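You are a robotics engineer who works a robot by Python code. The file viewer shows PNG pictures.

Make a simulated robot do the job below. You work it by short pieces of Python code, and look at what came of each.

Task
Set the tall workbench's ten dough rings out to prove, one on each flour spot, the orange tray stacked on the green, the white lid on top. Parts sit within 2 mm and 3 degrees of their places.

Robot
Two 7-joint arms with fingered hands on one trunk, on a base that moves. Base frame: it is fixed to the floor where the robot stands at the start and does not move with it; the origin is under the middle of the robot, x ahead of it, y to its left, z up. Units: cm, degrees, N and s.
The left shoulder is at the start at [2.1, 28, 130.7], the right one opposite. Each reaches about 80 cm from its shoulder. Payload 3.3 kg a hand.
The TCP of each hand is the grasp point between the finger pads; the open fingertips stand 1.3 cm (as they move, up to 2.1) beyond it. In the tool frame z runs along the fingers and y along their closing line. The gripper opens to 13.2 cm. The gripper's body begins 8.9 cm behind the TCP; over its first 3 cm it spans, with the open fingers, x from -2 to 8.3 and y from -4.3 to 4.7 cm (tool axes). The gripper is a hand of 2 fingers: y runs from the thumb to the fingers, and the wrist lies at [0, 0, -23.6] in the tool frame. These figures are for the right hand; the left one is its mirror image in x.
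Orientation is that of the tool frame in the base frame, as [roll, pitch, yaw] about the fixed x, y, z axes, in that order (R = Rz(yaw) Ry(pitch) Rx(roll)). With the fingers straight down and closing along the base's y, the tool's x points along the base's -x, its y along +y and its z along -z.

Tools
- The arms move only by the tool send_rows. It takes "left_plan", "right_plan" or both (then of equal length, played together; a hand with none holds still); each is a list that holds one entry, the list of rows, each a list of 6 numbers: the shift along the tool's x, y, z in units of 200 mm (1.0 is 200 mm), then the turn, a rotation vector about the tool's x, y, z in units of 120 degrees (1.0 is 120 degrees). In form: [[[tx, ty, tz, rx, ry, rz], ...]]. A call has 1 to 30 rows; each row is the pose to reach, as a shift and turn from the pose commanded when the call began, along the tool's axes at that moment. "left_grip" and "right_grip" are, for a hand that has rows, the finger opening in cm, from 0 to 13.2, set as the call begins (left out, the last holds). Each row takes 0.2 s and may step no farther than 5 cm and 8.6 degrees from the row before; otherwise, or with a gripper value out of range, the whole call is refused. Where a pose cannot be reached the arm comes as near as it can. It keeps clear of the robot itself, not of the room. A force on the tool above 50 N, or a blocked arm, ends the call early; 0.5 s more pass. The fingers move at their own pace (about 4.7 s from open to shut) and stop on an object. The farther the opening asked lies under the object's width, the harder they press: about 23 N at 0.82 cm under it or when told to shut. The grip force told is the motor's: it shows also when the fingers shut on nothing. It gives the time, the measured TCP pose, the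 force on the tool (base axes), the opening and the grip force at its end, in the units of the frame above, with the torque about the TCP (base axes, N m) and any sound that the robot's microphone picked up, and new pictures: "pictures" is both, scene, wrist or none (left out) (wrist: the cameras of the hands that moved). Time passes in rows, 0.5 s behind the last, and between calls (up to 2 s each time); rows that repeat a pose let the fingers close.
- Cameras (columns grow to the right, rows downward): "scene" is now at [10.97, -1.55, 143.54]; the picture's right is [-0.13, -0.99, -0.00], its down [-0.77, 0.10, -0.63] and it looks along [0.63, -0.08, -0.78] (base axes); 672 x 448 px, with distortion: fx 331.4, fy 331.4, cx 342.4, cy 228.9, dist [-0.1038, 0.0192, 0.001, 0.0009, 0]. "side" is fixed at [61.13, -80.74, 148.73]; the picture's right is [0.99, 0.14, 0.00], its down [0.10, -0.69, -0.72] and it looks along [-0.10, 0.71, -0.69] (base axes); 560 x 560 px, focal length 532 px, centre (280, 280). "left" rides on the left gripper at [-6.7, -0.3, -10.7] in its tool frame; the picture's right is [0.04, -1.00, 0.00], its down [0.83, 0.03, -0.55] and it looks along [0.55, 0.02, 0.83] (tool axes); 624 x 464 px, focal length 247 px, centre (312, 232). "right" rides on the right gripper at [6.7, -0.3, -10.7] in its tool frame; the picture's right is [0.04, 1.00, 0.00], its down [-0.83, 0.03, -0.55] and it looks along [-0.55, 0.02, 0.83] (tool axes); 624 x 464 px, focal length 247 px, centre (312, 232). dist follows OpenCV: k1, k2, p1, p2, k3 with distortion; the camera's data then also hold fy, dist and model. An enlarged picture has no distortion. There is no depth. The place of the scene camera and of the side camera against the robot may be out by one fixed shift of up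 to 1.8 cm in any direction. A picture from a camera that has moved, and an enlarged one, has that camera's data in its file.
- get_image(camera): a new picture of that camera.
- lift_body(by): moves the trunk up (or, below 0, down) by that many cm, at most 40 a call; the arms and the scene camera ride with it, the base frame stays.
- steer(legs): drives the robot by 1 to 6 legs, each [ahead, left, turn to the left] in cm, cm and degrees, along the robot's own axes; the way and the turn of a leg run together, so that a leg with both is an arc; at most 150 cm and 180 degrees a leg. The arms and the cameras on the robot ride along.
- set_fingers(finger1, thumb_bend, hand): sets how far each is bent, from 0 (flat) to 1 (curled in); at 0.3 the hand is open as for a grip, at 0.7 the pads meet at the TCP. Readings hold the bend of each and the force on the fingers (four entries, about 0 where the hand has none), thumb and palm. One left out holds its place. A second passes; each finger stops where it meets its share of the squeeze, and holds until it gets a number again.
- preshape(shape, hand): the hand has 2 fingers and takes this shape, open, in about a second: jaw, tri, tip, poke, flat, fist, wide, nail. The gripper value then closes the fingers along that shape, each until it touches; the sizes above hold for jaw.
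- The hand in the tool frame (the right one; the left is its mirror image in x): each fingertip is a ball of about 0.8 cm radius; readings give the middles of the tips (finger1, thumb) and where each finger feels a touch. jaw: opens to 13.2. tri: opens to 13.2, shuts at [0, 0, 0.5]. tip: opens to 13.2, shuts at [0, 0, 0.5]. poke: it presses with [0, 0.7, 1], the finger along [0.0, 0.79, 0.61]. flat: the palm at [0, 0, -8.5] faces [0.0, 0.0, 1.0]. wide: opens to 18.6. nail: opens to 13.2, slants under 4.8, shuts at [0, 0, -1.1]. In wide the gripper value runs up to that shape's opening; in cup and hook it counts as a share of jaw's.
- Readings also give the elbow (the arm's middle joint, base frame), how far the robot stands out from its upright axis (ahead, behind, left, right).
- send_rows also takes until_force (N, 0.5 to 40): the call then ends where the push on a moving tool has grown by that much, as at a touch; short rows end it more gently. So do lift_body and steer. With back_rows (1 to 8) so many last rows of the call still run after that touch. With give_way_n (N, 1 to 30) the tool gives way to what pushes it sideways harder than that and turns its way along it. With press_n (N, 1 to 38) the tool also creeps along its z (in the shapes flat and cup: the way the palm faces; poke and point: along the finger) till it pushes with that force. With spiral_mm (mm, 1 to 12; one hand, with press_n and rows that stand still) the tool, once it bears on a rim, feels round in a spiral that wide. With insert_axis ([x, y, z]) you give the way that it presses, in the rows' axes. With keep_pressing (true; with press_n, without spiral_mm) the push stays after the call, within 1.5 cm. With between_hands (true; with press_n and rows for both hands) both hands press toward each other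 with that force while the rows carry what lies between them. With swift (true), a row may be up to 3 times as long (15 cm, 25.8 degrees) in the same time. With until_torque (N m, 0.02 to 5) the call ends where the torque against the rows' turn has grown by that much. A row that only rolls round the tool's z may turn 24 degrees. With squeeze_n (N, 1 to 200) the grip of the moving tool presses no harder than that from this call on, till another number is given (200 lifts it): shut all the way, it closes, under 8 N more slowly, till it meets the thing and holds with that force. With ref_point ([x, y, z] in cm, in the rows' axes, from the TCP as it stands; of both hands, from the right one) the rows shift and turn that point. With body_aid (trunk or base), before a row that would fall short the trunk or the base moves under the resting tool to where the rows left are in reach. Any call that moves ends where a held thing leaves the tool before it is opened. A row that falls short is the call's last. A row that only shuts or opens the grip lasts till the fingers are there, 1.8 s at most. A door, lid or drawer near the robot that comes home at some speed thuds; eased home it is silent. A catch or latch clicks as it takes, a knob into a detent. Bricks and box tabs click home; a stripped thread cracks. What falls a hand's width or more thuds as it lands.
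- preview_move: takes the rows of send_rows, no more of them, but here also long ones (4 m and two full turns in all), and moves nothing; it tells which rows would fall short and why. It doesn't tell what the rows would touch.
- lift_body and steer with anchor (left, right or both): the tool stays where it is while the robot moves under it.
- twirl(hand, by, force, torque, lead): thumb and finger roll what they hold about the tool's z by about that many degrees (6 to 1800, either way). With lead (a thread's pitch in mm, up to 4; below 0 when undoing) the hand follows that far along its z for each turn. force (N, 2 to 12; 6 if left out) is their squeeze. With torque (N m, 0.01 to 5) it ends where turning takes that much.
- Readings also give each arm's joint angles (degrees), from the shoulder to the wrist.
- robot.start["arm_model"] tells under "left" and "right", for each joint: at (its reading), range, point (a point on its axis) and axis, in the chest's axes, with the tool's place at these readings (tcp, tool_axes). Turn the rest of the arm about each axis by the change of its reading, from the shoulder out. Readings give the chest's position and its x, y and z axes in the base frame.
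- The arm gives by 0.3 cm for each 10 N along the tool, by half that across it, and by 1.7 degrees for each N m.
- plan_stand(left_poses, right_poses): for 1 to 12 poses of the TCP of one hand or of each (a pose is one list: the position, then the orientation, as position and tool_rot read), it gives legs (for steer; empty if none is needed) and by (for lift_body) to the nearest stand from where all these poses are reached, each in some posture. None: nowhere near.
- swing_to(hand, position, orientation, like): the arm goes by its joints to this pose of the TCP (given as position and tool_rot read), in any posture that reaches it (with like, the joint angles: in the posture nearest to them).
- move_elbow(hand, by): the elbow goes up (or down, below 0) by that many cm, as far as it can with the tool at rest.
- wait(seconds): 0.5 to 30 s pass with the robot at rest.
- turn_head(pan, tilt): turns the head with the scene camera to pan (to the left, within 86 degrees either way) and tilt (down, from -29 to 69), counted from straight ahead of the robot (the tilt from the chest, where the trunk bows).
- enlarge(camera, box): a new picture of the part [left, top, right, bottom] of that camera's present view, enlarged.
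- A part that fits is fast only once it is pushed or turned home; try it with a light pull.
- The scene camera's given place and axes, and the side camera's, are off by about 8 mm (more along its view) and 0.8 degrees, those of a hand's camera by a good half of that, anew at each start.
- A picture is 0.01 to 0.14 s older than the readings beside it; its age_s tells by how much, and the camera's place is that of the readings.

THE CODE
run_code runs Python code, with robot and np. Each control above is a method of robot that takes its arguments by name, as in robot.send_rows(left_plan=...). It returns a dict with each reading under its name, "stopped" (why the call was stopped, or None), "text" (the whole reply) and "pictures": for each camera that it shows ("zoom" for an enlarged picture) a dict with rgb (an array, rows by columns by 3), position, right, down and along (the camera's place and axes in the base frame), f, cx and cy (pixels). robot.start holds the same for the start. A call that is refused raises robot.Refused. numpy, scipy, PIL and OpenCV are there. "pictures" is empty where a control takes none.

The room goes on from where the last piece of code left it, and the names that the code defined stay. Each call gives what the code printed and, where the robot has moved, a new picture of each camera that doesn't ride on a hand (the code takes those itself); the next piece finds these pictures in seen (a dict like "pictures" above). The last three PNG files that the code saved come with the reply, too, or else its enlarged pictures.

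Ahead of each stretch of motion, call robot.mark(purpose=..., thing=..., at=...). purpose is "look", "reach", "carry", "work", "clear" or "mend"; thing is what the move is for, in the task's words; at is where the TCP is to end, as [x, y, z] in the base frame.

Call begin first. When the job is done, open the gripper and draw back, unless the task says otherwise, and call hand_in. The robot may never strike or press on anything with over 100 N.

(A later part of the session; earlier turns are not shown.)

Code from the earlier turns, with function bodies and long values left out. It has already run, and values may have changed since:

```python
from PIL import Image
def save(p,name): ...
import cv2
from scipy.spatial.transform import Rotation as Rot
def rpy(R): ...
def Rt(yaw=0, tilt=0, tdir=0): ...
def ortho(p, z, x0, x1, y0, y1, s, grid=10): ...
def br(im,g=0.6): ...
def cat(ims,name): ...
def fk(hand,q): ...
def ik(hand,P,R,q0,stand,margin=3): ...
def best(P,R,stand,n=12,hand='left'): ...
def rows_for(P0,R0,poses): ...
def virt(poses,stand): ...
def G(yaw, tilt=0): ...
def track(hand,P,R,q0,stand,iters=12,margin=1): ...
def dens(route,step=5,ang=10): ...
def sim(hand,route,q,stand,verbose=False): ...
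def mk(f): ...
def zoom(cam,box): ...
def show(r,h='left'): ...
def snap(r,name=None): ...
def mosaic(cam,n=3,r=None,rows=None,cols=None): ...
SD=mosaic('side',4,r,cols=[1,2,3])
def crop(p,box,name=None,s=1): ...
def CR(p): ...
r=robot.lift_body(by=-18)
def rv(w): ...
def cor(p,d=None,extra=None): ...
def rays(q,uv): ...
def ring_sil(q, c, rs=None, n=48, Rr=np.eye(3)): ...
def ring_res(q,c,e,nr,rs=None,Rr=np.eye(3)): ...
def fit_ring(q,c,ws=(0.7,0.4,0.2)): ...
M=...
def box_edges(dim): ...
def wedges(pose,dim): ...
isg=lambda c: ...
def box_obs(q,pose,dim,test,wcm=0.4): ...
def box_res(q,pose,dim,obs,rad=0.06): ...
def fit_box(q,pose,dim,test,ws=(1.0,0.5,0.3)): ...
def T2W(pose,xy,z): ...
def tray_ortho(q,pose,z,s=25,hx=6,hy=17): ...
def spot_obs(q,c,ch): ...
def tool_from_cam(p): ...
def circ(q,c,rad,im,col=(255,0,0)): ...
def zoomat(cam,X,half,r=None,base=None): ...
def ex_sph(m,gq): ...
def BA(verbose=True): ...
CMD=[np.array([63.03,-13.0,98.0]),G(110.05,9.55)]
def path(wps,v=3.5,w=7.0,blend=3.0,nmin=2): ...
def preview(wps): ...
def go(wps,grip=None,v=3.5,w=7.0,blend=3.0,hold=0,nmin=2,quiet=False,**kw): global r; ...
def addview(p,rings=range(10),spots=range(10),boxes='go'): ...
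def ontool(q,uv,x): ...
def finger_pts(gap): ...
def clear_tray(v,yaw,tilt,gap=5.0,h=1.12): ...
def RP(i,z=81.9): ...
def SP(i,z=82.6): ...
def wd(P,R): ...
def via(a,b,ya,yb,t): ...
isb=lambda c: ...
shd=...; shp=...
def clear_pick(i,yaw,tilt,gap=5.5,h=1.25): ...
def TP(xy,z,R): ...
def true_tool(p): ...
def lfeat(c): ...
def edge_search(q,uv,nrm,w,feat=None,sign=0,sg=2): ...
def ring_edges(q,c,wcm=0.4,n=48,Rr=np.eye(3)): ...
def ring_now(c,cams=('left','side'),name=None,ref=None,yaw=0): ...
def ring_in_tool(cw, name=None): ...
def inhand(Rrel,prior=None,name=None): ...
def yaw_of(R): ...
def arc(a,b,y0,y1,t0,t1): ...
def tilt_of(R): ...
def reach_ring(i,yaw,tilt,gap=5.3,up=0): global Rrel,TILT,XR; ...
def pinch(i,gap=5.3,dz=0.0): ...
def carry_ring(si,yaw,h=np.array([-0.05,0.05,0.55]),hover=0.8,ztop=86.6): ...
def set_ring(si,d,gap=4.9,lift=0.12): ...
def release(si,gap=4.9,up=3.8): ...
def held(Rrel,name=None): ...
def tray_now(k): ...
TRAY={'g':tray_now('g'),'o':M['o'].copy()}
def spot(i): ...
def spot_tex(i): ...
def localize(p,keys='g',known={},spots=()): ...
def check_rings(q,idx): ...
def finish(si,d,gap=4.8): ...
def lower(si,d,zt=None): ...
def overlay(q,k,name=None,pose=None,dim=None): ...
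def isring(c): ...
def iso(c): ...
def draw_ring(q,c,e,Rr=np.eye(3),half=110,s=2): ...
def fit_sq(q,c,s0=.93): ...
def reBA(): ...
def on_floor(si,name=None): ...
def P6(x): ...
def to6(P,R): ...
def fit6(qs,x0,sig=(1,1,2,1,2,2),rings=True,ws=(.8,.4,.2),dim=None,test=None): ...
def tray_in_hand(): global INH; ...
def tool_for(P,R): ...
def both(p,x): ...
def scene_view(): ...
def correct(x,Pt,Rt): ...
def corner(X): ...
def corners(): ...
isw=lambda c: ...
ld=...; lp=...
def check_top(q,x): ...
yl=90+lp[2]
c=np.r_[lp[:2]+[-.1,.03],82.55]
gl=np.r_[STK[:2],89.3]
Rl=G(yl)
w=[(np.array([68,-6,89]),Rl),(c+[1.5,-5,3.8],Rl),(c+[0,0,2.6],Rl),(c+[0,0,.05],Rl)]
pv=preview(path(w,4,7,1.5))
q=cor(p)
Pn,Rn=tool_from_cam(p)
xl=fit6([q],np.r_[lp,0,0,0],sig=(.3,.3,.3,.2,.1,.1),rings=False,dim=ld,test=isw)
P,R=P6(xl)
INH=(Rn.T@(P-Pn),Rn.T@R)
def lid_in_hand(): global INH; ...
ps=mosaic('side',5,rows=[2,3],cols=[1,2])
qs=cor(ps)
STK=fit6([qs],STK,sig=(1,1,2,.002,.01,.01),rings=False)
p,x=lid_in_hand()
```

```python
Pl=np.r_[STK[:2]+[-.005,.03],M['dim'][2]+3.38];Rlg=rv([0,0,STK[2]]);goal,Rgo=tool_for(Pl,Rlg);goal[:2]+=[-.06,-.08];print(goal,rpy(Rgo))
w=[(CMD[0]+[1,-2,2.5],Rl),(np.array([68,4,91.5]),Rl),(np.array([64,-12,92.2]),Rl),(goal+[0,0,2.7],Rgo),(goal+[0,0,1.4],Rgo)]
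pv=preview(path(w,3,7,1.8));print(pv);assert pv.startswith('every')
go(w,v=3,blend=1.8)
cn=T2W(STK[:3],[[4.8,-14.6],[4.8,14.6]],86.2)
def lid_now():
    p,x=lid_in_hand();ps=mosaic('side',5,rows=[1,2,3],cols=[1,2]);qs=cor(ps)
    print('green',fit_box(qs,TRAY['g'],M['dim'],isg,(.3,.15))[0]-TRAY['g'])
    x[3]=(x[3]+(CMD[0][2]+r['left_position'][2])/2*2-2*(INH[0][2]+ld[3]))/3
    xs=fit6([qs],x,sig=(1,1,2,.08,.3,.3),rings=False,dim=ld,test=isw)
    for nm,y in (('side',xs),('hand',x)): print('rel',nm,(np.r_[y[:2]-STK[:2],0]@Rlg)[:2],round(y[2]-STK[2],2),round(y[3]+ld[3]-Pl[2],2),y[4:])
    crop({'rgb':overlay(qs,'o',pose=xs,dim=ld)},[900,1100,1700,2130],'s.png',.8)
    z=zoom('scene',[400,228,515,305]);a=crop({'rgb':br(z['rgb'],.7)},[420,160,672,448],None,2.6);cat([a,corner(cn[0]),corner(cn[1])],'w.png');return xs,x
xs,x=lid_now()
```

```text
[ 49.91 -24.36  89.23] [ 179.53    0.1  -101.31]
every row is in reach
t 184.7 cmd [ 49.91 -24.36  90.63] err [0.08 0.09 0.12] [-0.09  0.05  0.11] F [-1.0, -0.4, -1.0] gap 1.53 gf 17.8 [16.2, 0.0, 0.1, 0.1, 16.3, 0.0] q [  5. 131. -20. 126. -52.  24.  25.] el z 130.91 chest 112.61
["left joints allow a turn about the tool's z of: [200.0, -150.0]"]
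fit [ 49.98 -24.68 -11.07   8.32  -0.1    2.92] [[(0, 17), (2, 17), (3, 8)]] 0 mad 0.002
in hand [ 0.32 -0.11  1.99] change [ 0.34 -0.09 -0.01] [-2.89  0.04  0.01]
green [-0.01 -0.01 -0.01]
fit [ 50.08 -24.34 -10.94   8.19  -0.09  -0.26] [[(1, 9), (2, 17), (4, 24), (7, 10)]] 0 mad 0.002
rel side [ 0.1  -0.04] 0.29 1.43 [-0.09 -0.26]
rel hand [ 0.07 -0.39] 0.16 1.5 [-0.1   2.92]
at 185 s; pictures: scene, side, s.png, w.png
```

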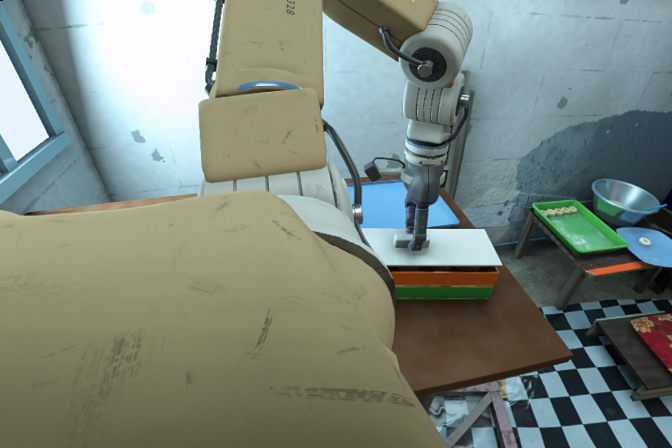

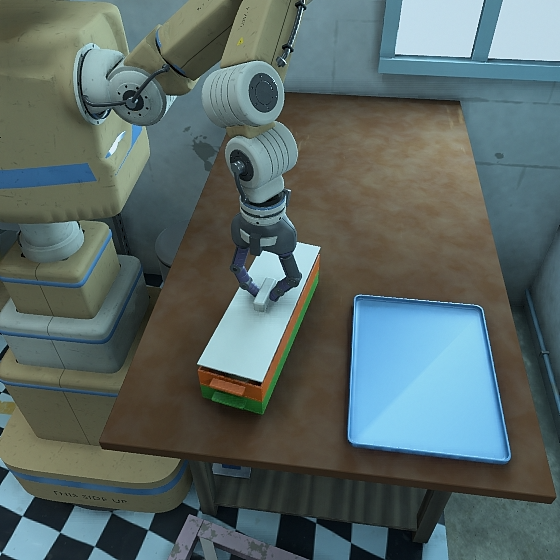

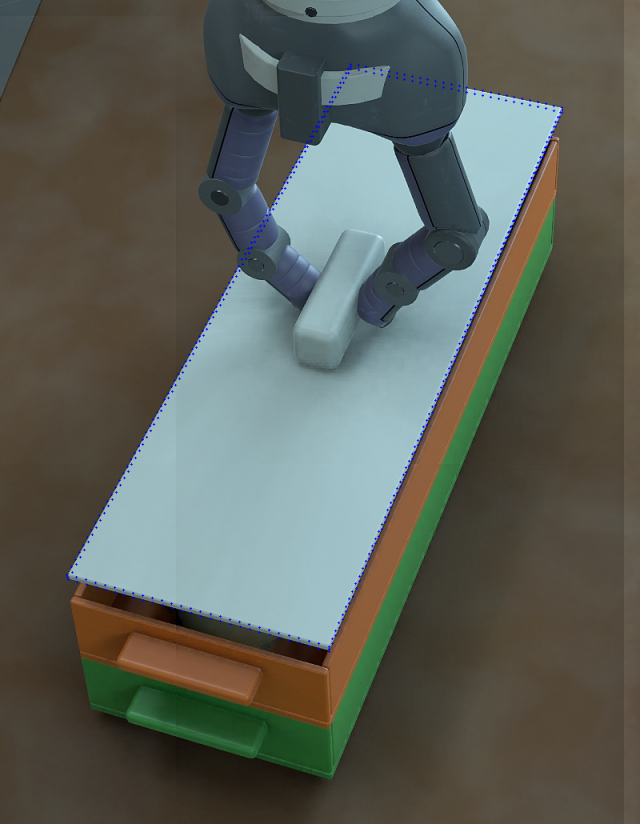

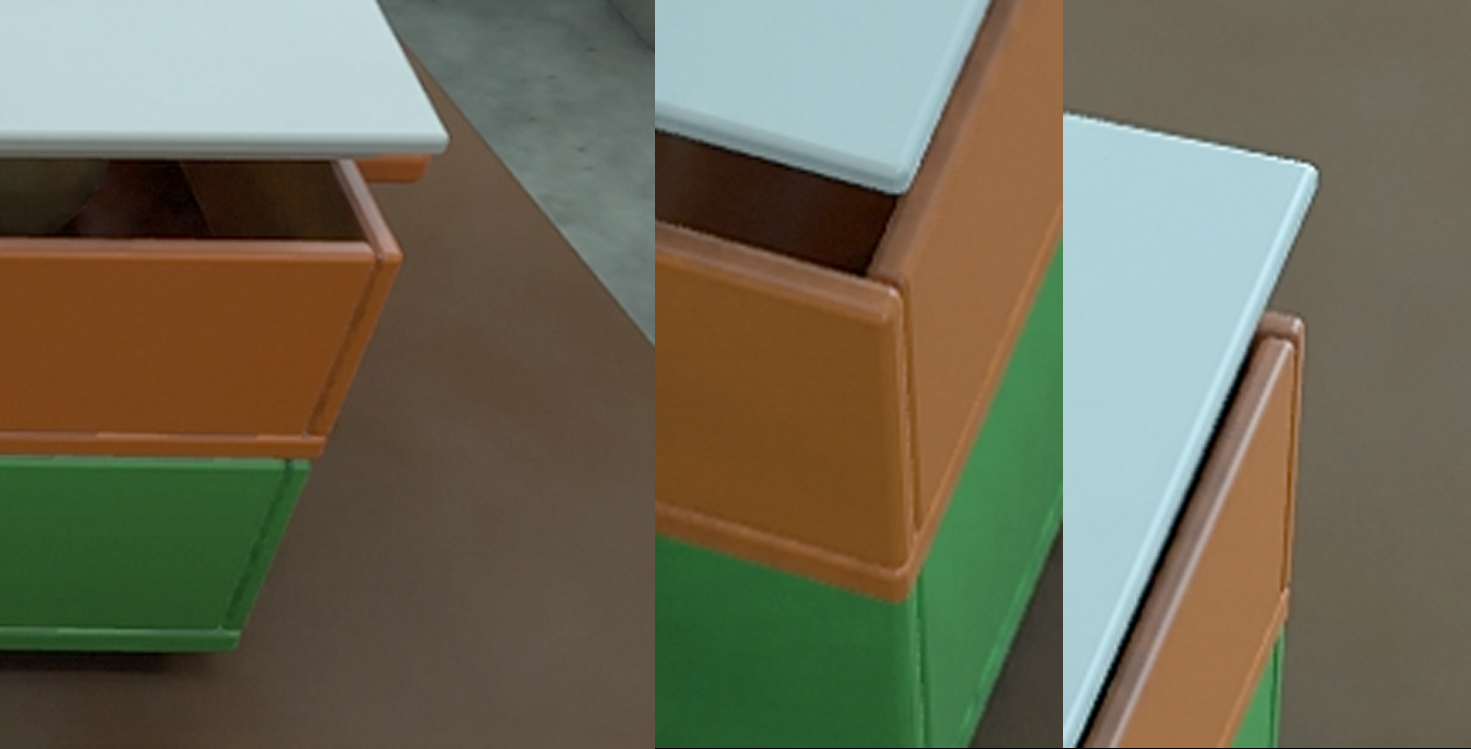

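```python
def lid_now(xg):
    ps=mosaic('side',5,rows=[1,2,3],cols=[1,2]);qs=cor(ps)
    print('green',fit_box(qs,TRAY['g'],M['dim'],isg,(.3,.15))[0]-TRAY['g'])
    xs=fit6([qs],xg,sig=(1,1,2,.08,.3,.3),rings=False,dim=ld,test=isw)
    print('rel',(np.r_[xs[:2]-STK[:2],0]@Rlg)[:2],round(xs[2]-STK[2],2),round(xs[3]+ld[3]-Pl[2],2),xs[4:])
    crop({'rgb':br(qs['rgb'],.8)},[900,1100,1700,2130],'s.png',.8)
    z=zoom('scene',[400,228,515,305]);a=crop({'rgb':br(z['rgb'],.7)},[420,160,672,448],None,2.6);cat([a,corner(cn[0]),corner(cn[1])],'w.png');return xs
a=CMD[0]+Rlg@[-.07,.03,-.3];Rn_=rv([0,0,-.22])@CMD[1]
go([(a,Rn_),(a+[0,0,-.95],Rn_)],v=.25,blend=.05,until_force=4)
xs=lid_now(np.r_[STK[:3],6.76+.18,0,0])
```

```text
t 186.6 cmd [ 49.85 -24.32  89.38] err [-0.02 -0.    0.03] [ 0.12  0.11 -0.07] F [0.4, 0.2, -1.2] gap 1.53 gf 18.0 [16.2, 0.0, 0.0, 0.0, 16.3, 0.1] q [  4. 129. -20. 126. -51.  22.  25.] el z 130.18 chest 112.61
["left joints allow a turn about the tool's z of: [200.0, -150.0]"]
green [-0.01 -0.01 -0.  ]
fit [ 49.93 -24.32 -11.41   6.92  -0.57  -0.21] [[(1, 8), (2, 17), (4, 24), (7, 10)]] 0 mad 0.004
rel [-0.05 -0.05] -0.18 0.17 [-0.57 -0.21]
at 187 s; pictures: scene, side, s.png, w.png
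```

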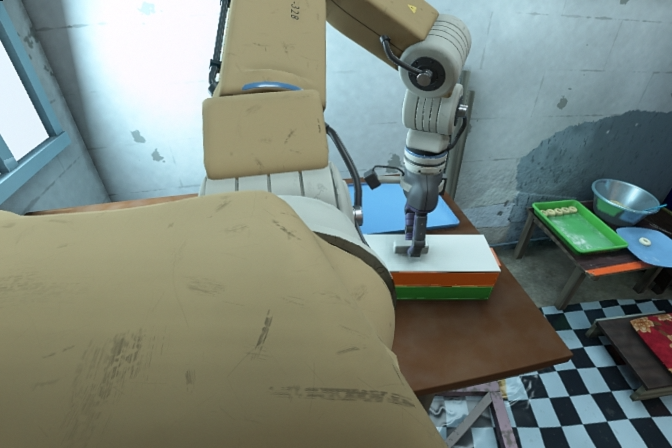

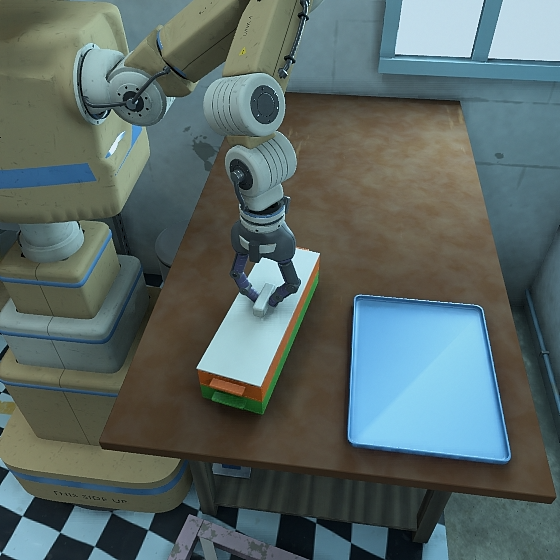

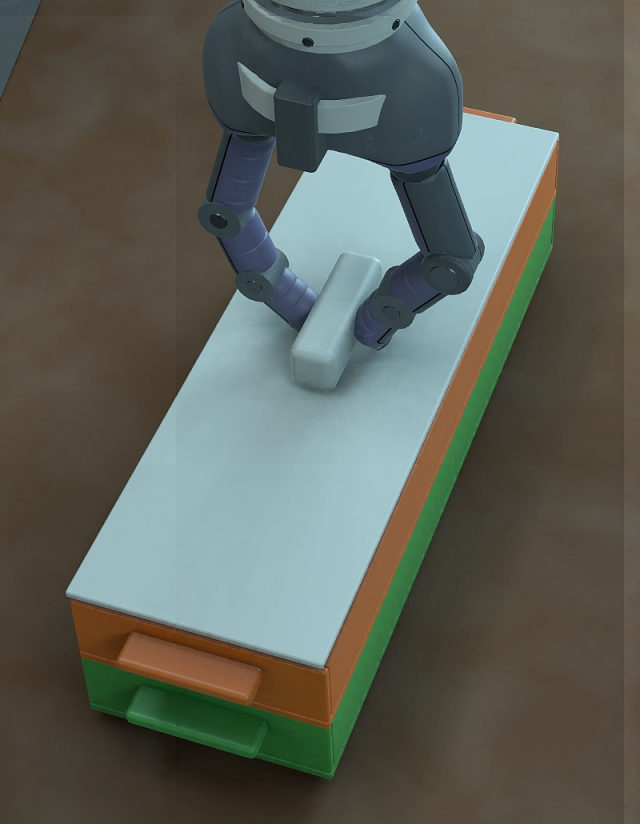

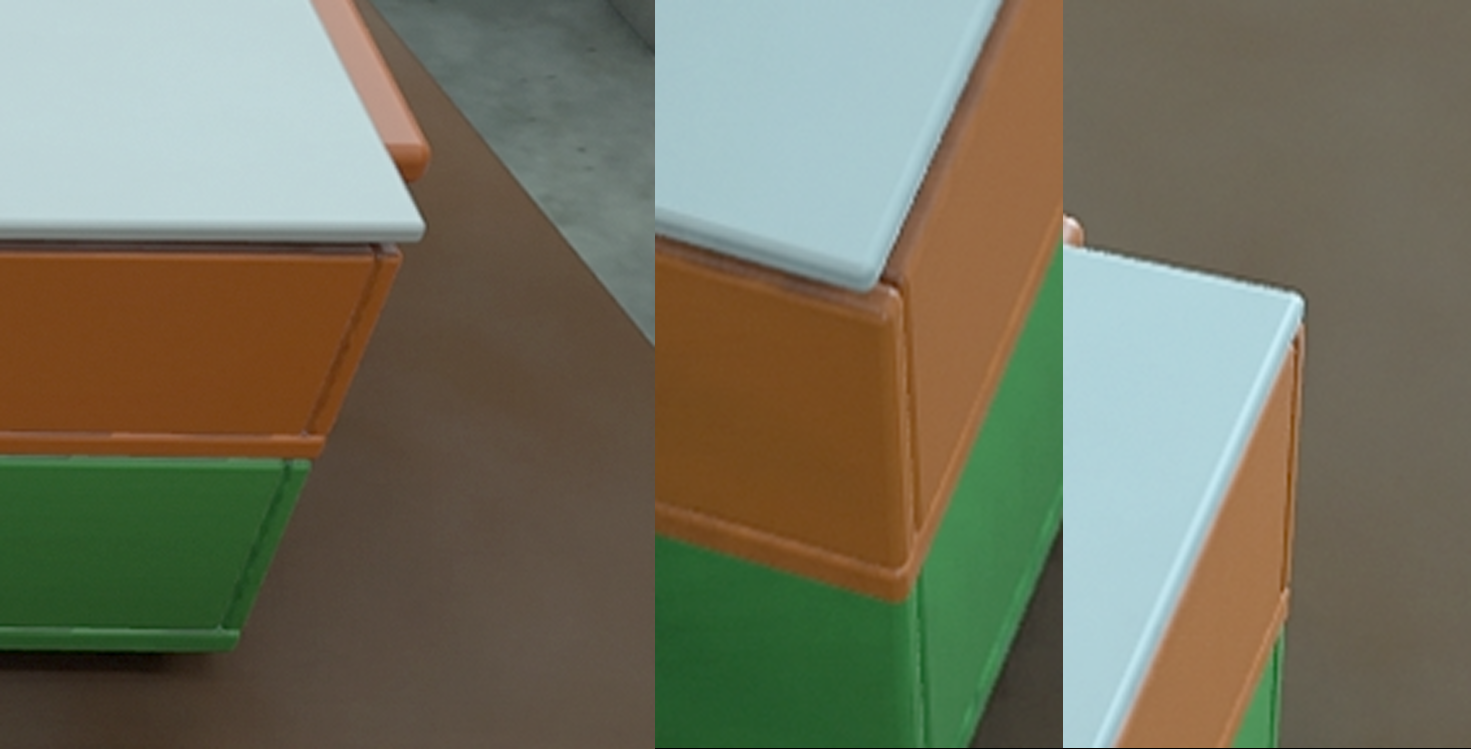

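```python
a=CMD[0]+Rlg@[.03,.11,0];Rn_=rv([0,0,.08])@CMD[1]
robot.mark(purpose='work',thing='white lid',at=list(a+[0,0,-.3]))
go([(a,Rn_),(a+[0,0,-.36],Rn_)],v=.14,blend=.02,until_force=8)
xs=lid_now(np.r_[STK[:3],6.76,0,0])
```

```text
t 188.0 cmd [ 49.9  -24.22  89.02] err [-0.1   0.04  0.25] [ 0.    0.03 -0.05] F [0.3, -0.1, 3.2] gap 1.53 gf 17.6 [17.0, 0.0, 0.0, 0.1, 17.6, 0.0] q [  3. 129. -20. 126. -51.  21.  24.] el z 130.26 chest 112.62
["left joints allow a turn about the tool's z of: [200.0, -150.0]"]
green [-0.   -0.01 -0.  ]
fit [ 50.01 -24.14 -11.37   6.71  -0.2    0.16] [[(1, 6), (2, 16), (4, 24), (7, 10)]] 0 mad 0.002
rel [-0.    0.14] -0.14 -0.05 [-0.2   0.16]
at 188 s; pictures: scene, side, s.png, w.png
```

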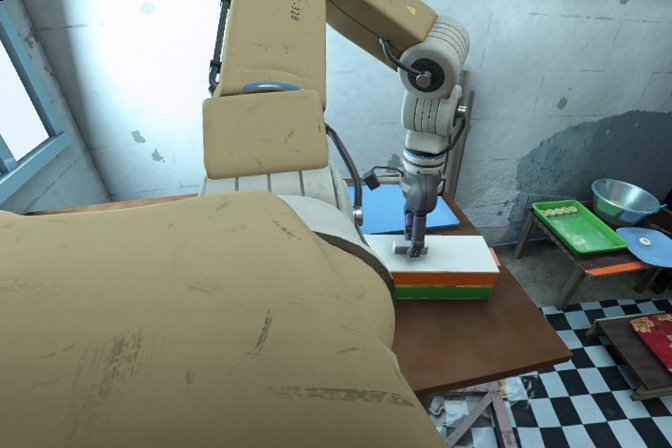

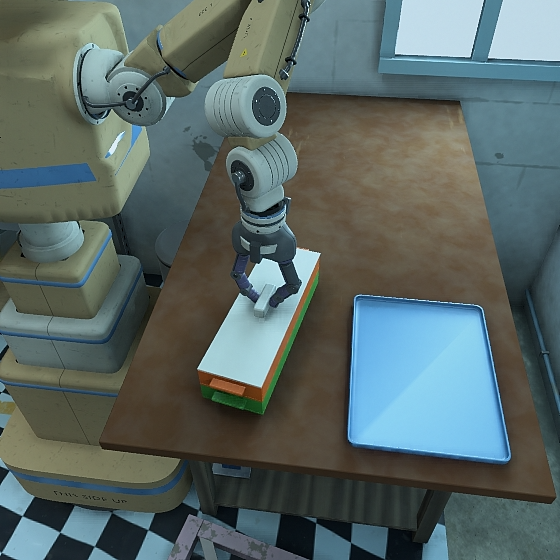

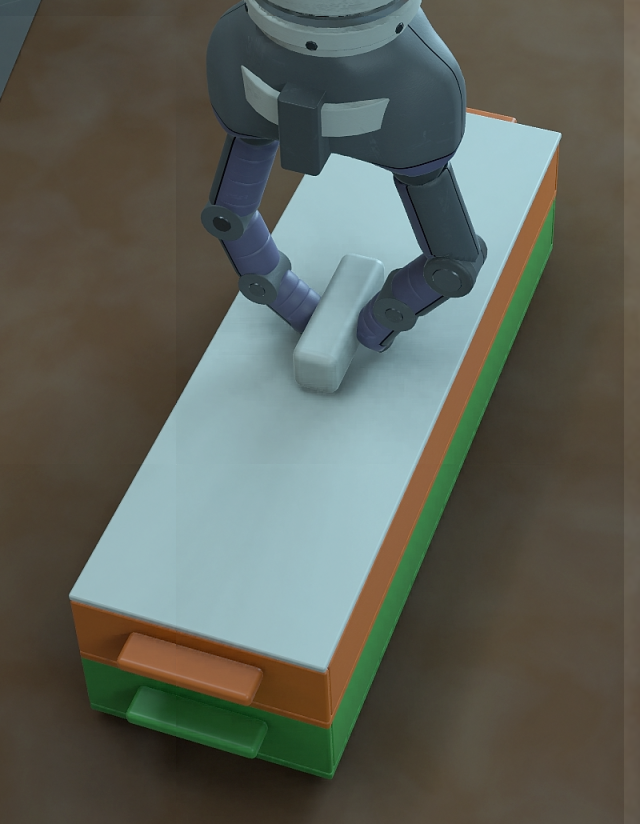

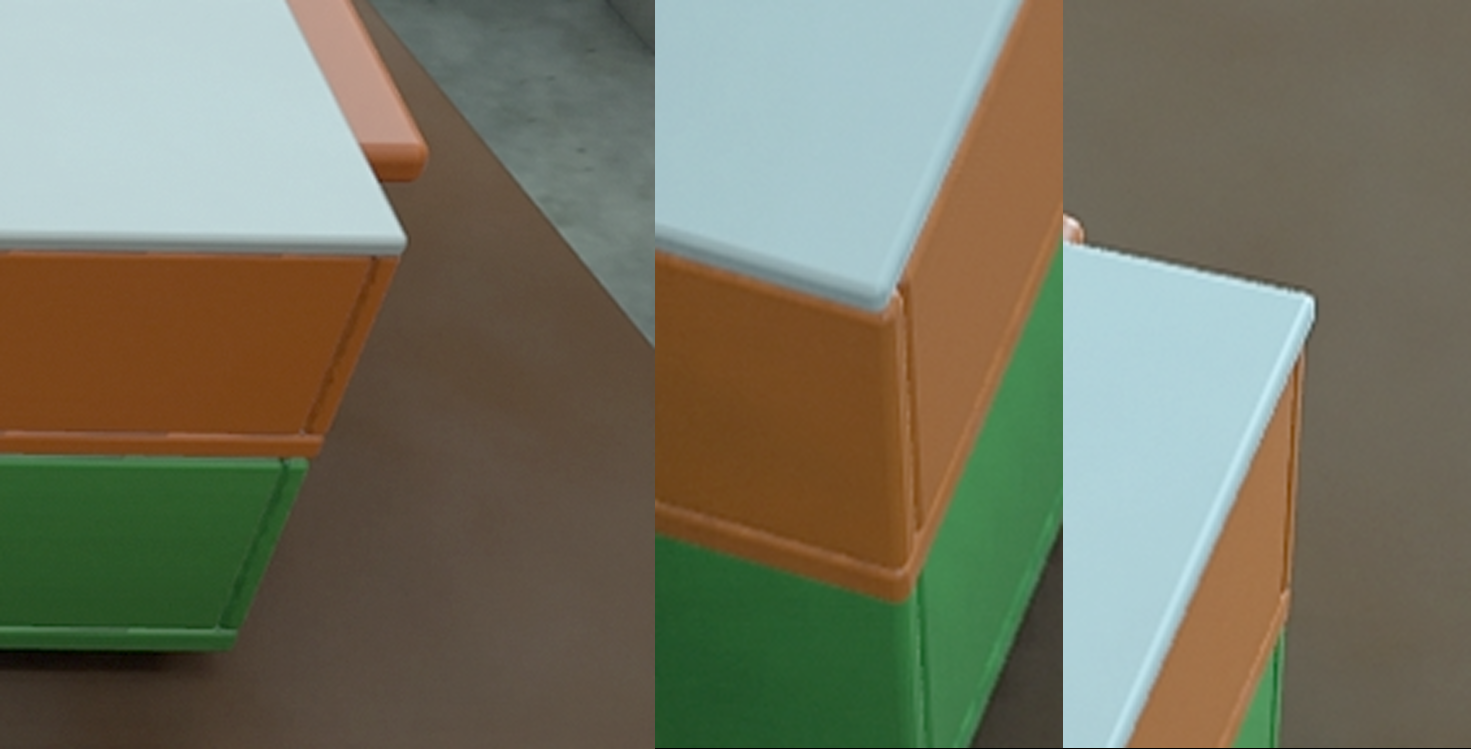

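```python
end=CMD[0]+[5,3,12]
w=[(CMD[0]+[0,0,5],CMD[1]),(end,CMD[1])];pv=preview(w);print(pv);assert pv.startswith('every')
robot.mark(purpose='clear',thing='white lid',at=list(end))
go([(CMD[0]+[0,0,.12],CMD[1])],grip=3.2,nmin=1,hold=2)
go(w,grip=9,v=2,blend=2)
ps=mosaic('side',5,rows=[1,2,3,4],cols=[1,2,3,4]);qs=cor(ps)
g=fit_box(qs,TRAY['g'],M['dim'],isg,(.3,.15))[0];print('green vs start',g-M['g'])
o=fit6([qs],STK,sig=(1,1,2,.0005,.002,.002),rings=False,ws=(.15,.1))
l=fit6([qs],np.r_[STK[:3],6.76,0,0],sig=(1,1,2,.0005,.002,.002),rings=False,dim=ld,test=isw)
for nm,a,b in (('orange on green',o,g),('lid on orange',l,STK),('lid on green',l,g)): print(nm,(np.r_[a[:2]-b[:2],0]@Rlg)[:2],round(a[2]-b[2],2))
print('sheet',fit_box(qs,shp,shd,isb,(.6,.3))[0]-fit_box(cor(SD),shp,shd,isb,(.6,.3))[0])
crop({'rgb':br(qs['rgb'],.8)},[900,1000,2650,2400],'s.png',.6)
z=zoom('scene',[400,228,515,305]);a=crop({'rgb':br(z['rgb'],.7)},[420,160,672,448],None,2.6);cat([a,corner(cn[0]),corner(cn[1])],'w.png')
save(robot.get_image(camera='left')['pictures']['left'],'h.png')
```

```text
every row is in reach
t 189.1 cmd [ 49.9  -24.22  89.14] err [-0.08  0.06  0.13] [ 0.12  0.11 -0.15] F [0.1, -0.4, 0.1] gap 3.38 gf 0.0 [0.1, 0.1, 0.0, 0.0, 0.0, 0.0] q [  4. 129. -21. 126. -51.  21.  24.] el z 130.26 chest 112.61
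["left joints allow a turn about the tool's z of: [200.0, -150.0]"]
t 192.0 cmd [ 54.9  -21.22 101.02] err [-0.04 -0.06  0.01] [ 0.1   0.01 -0.15] F [0.2, 0.0, -1.0] gap 8.63 gf 0.0 [0.0, 0.0, 0.0, 0.1, 0.0, 0.0] q [ 19. 137. -21. 113. -71.  42.   2.] el z 132.95 chest 112.61
["left joints allow a turn about the tool's z of: [180.0, -170.0]"]
green vs start [ 0.04 -0.04  0.23]
fit [ 49.99 -24.29 -11.22   3.38   0.01  -0.  ] [[(4, 24), (7, 10), (8, 3), (11, 4)]] 0 mad 0.001
fit [ 50.   -24.26 -11.43   6.76  -0.    -0.  ] [[(1, 10), (2, 24), (4, 24), (7, 10)]] 0 mad 0.002
orange on green [ 0.04 -0.07] -0.01
lid on orange [0.01 0.03] -0.2
lid on green [ 0.05 -0.04] -0.22
sheet [0.   0.01 0.  ]
at 192 s; pictures: scene, side, s.png, w.png, h.png
```

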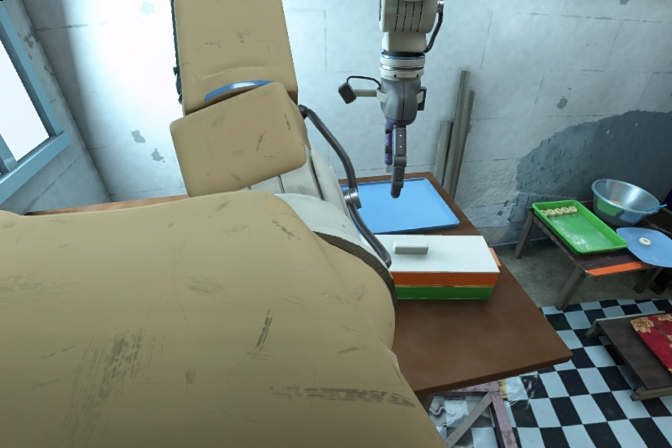

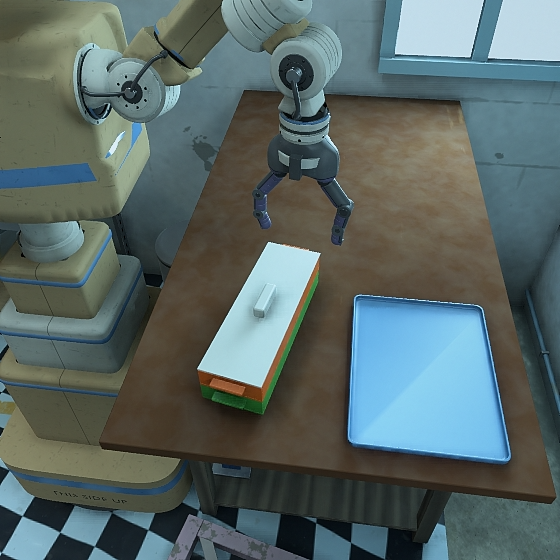

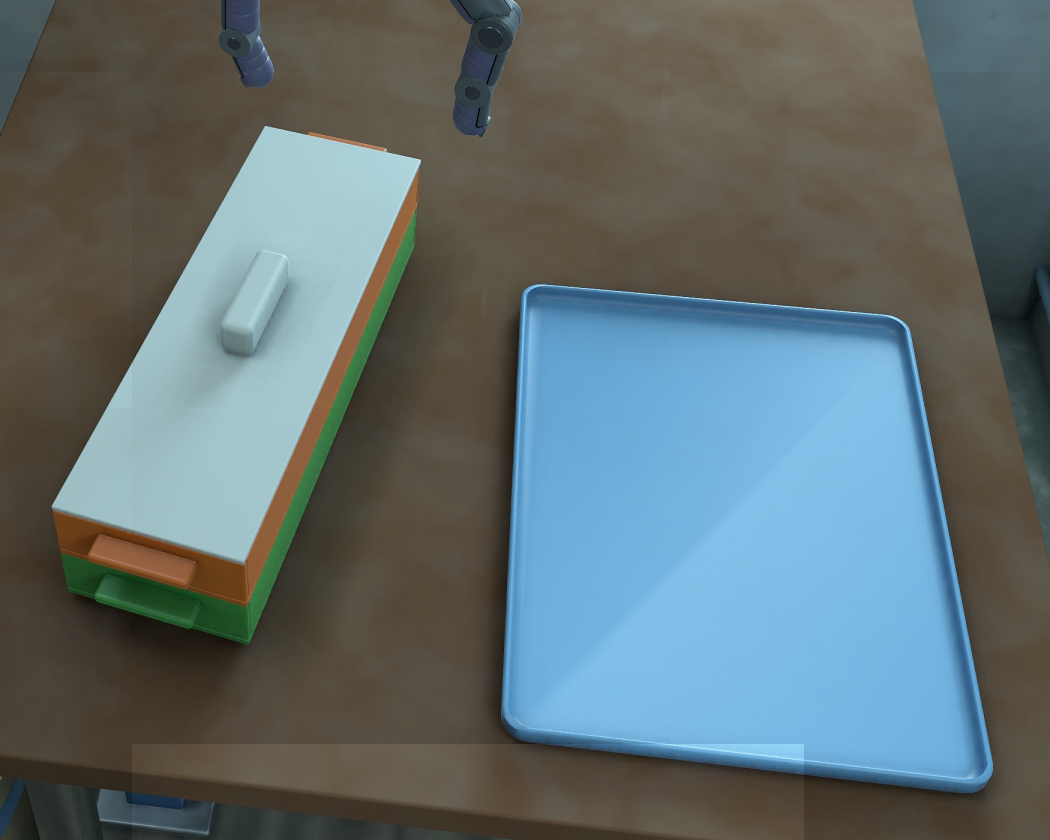

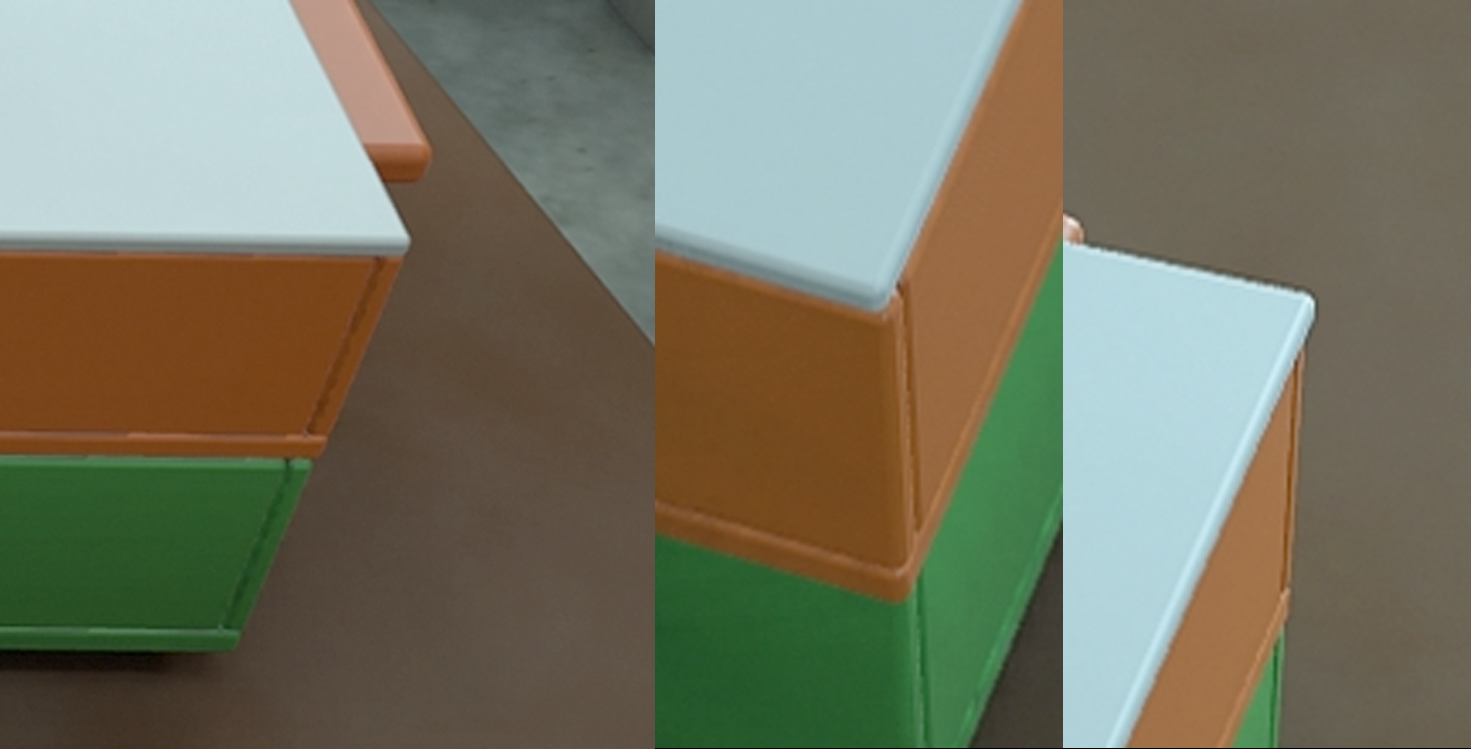

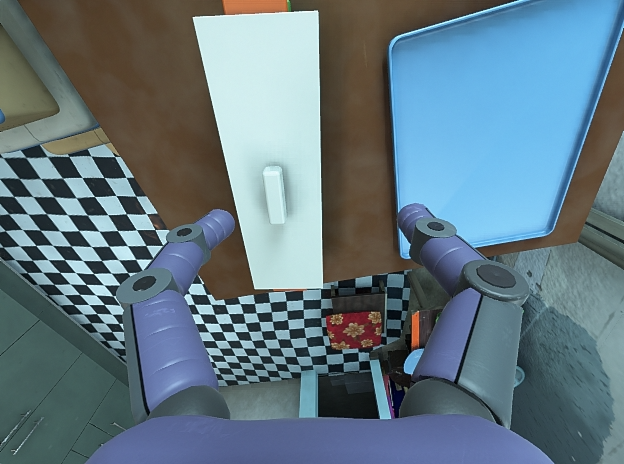

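Request:
hand_in()

```text
Handed in.
```

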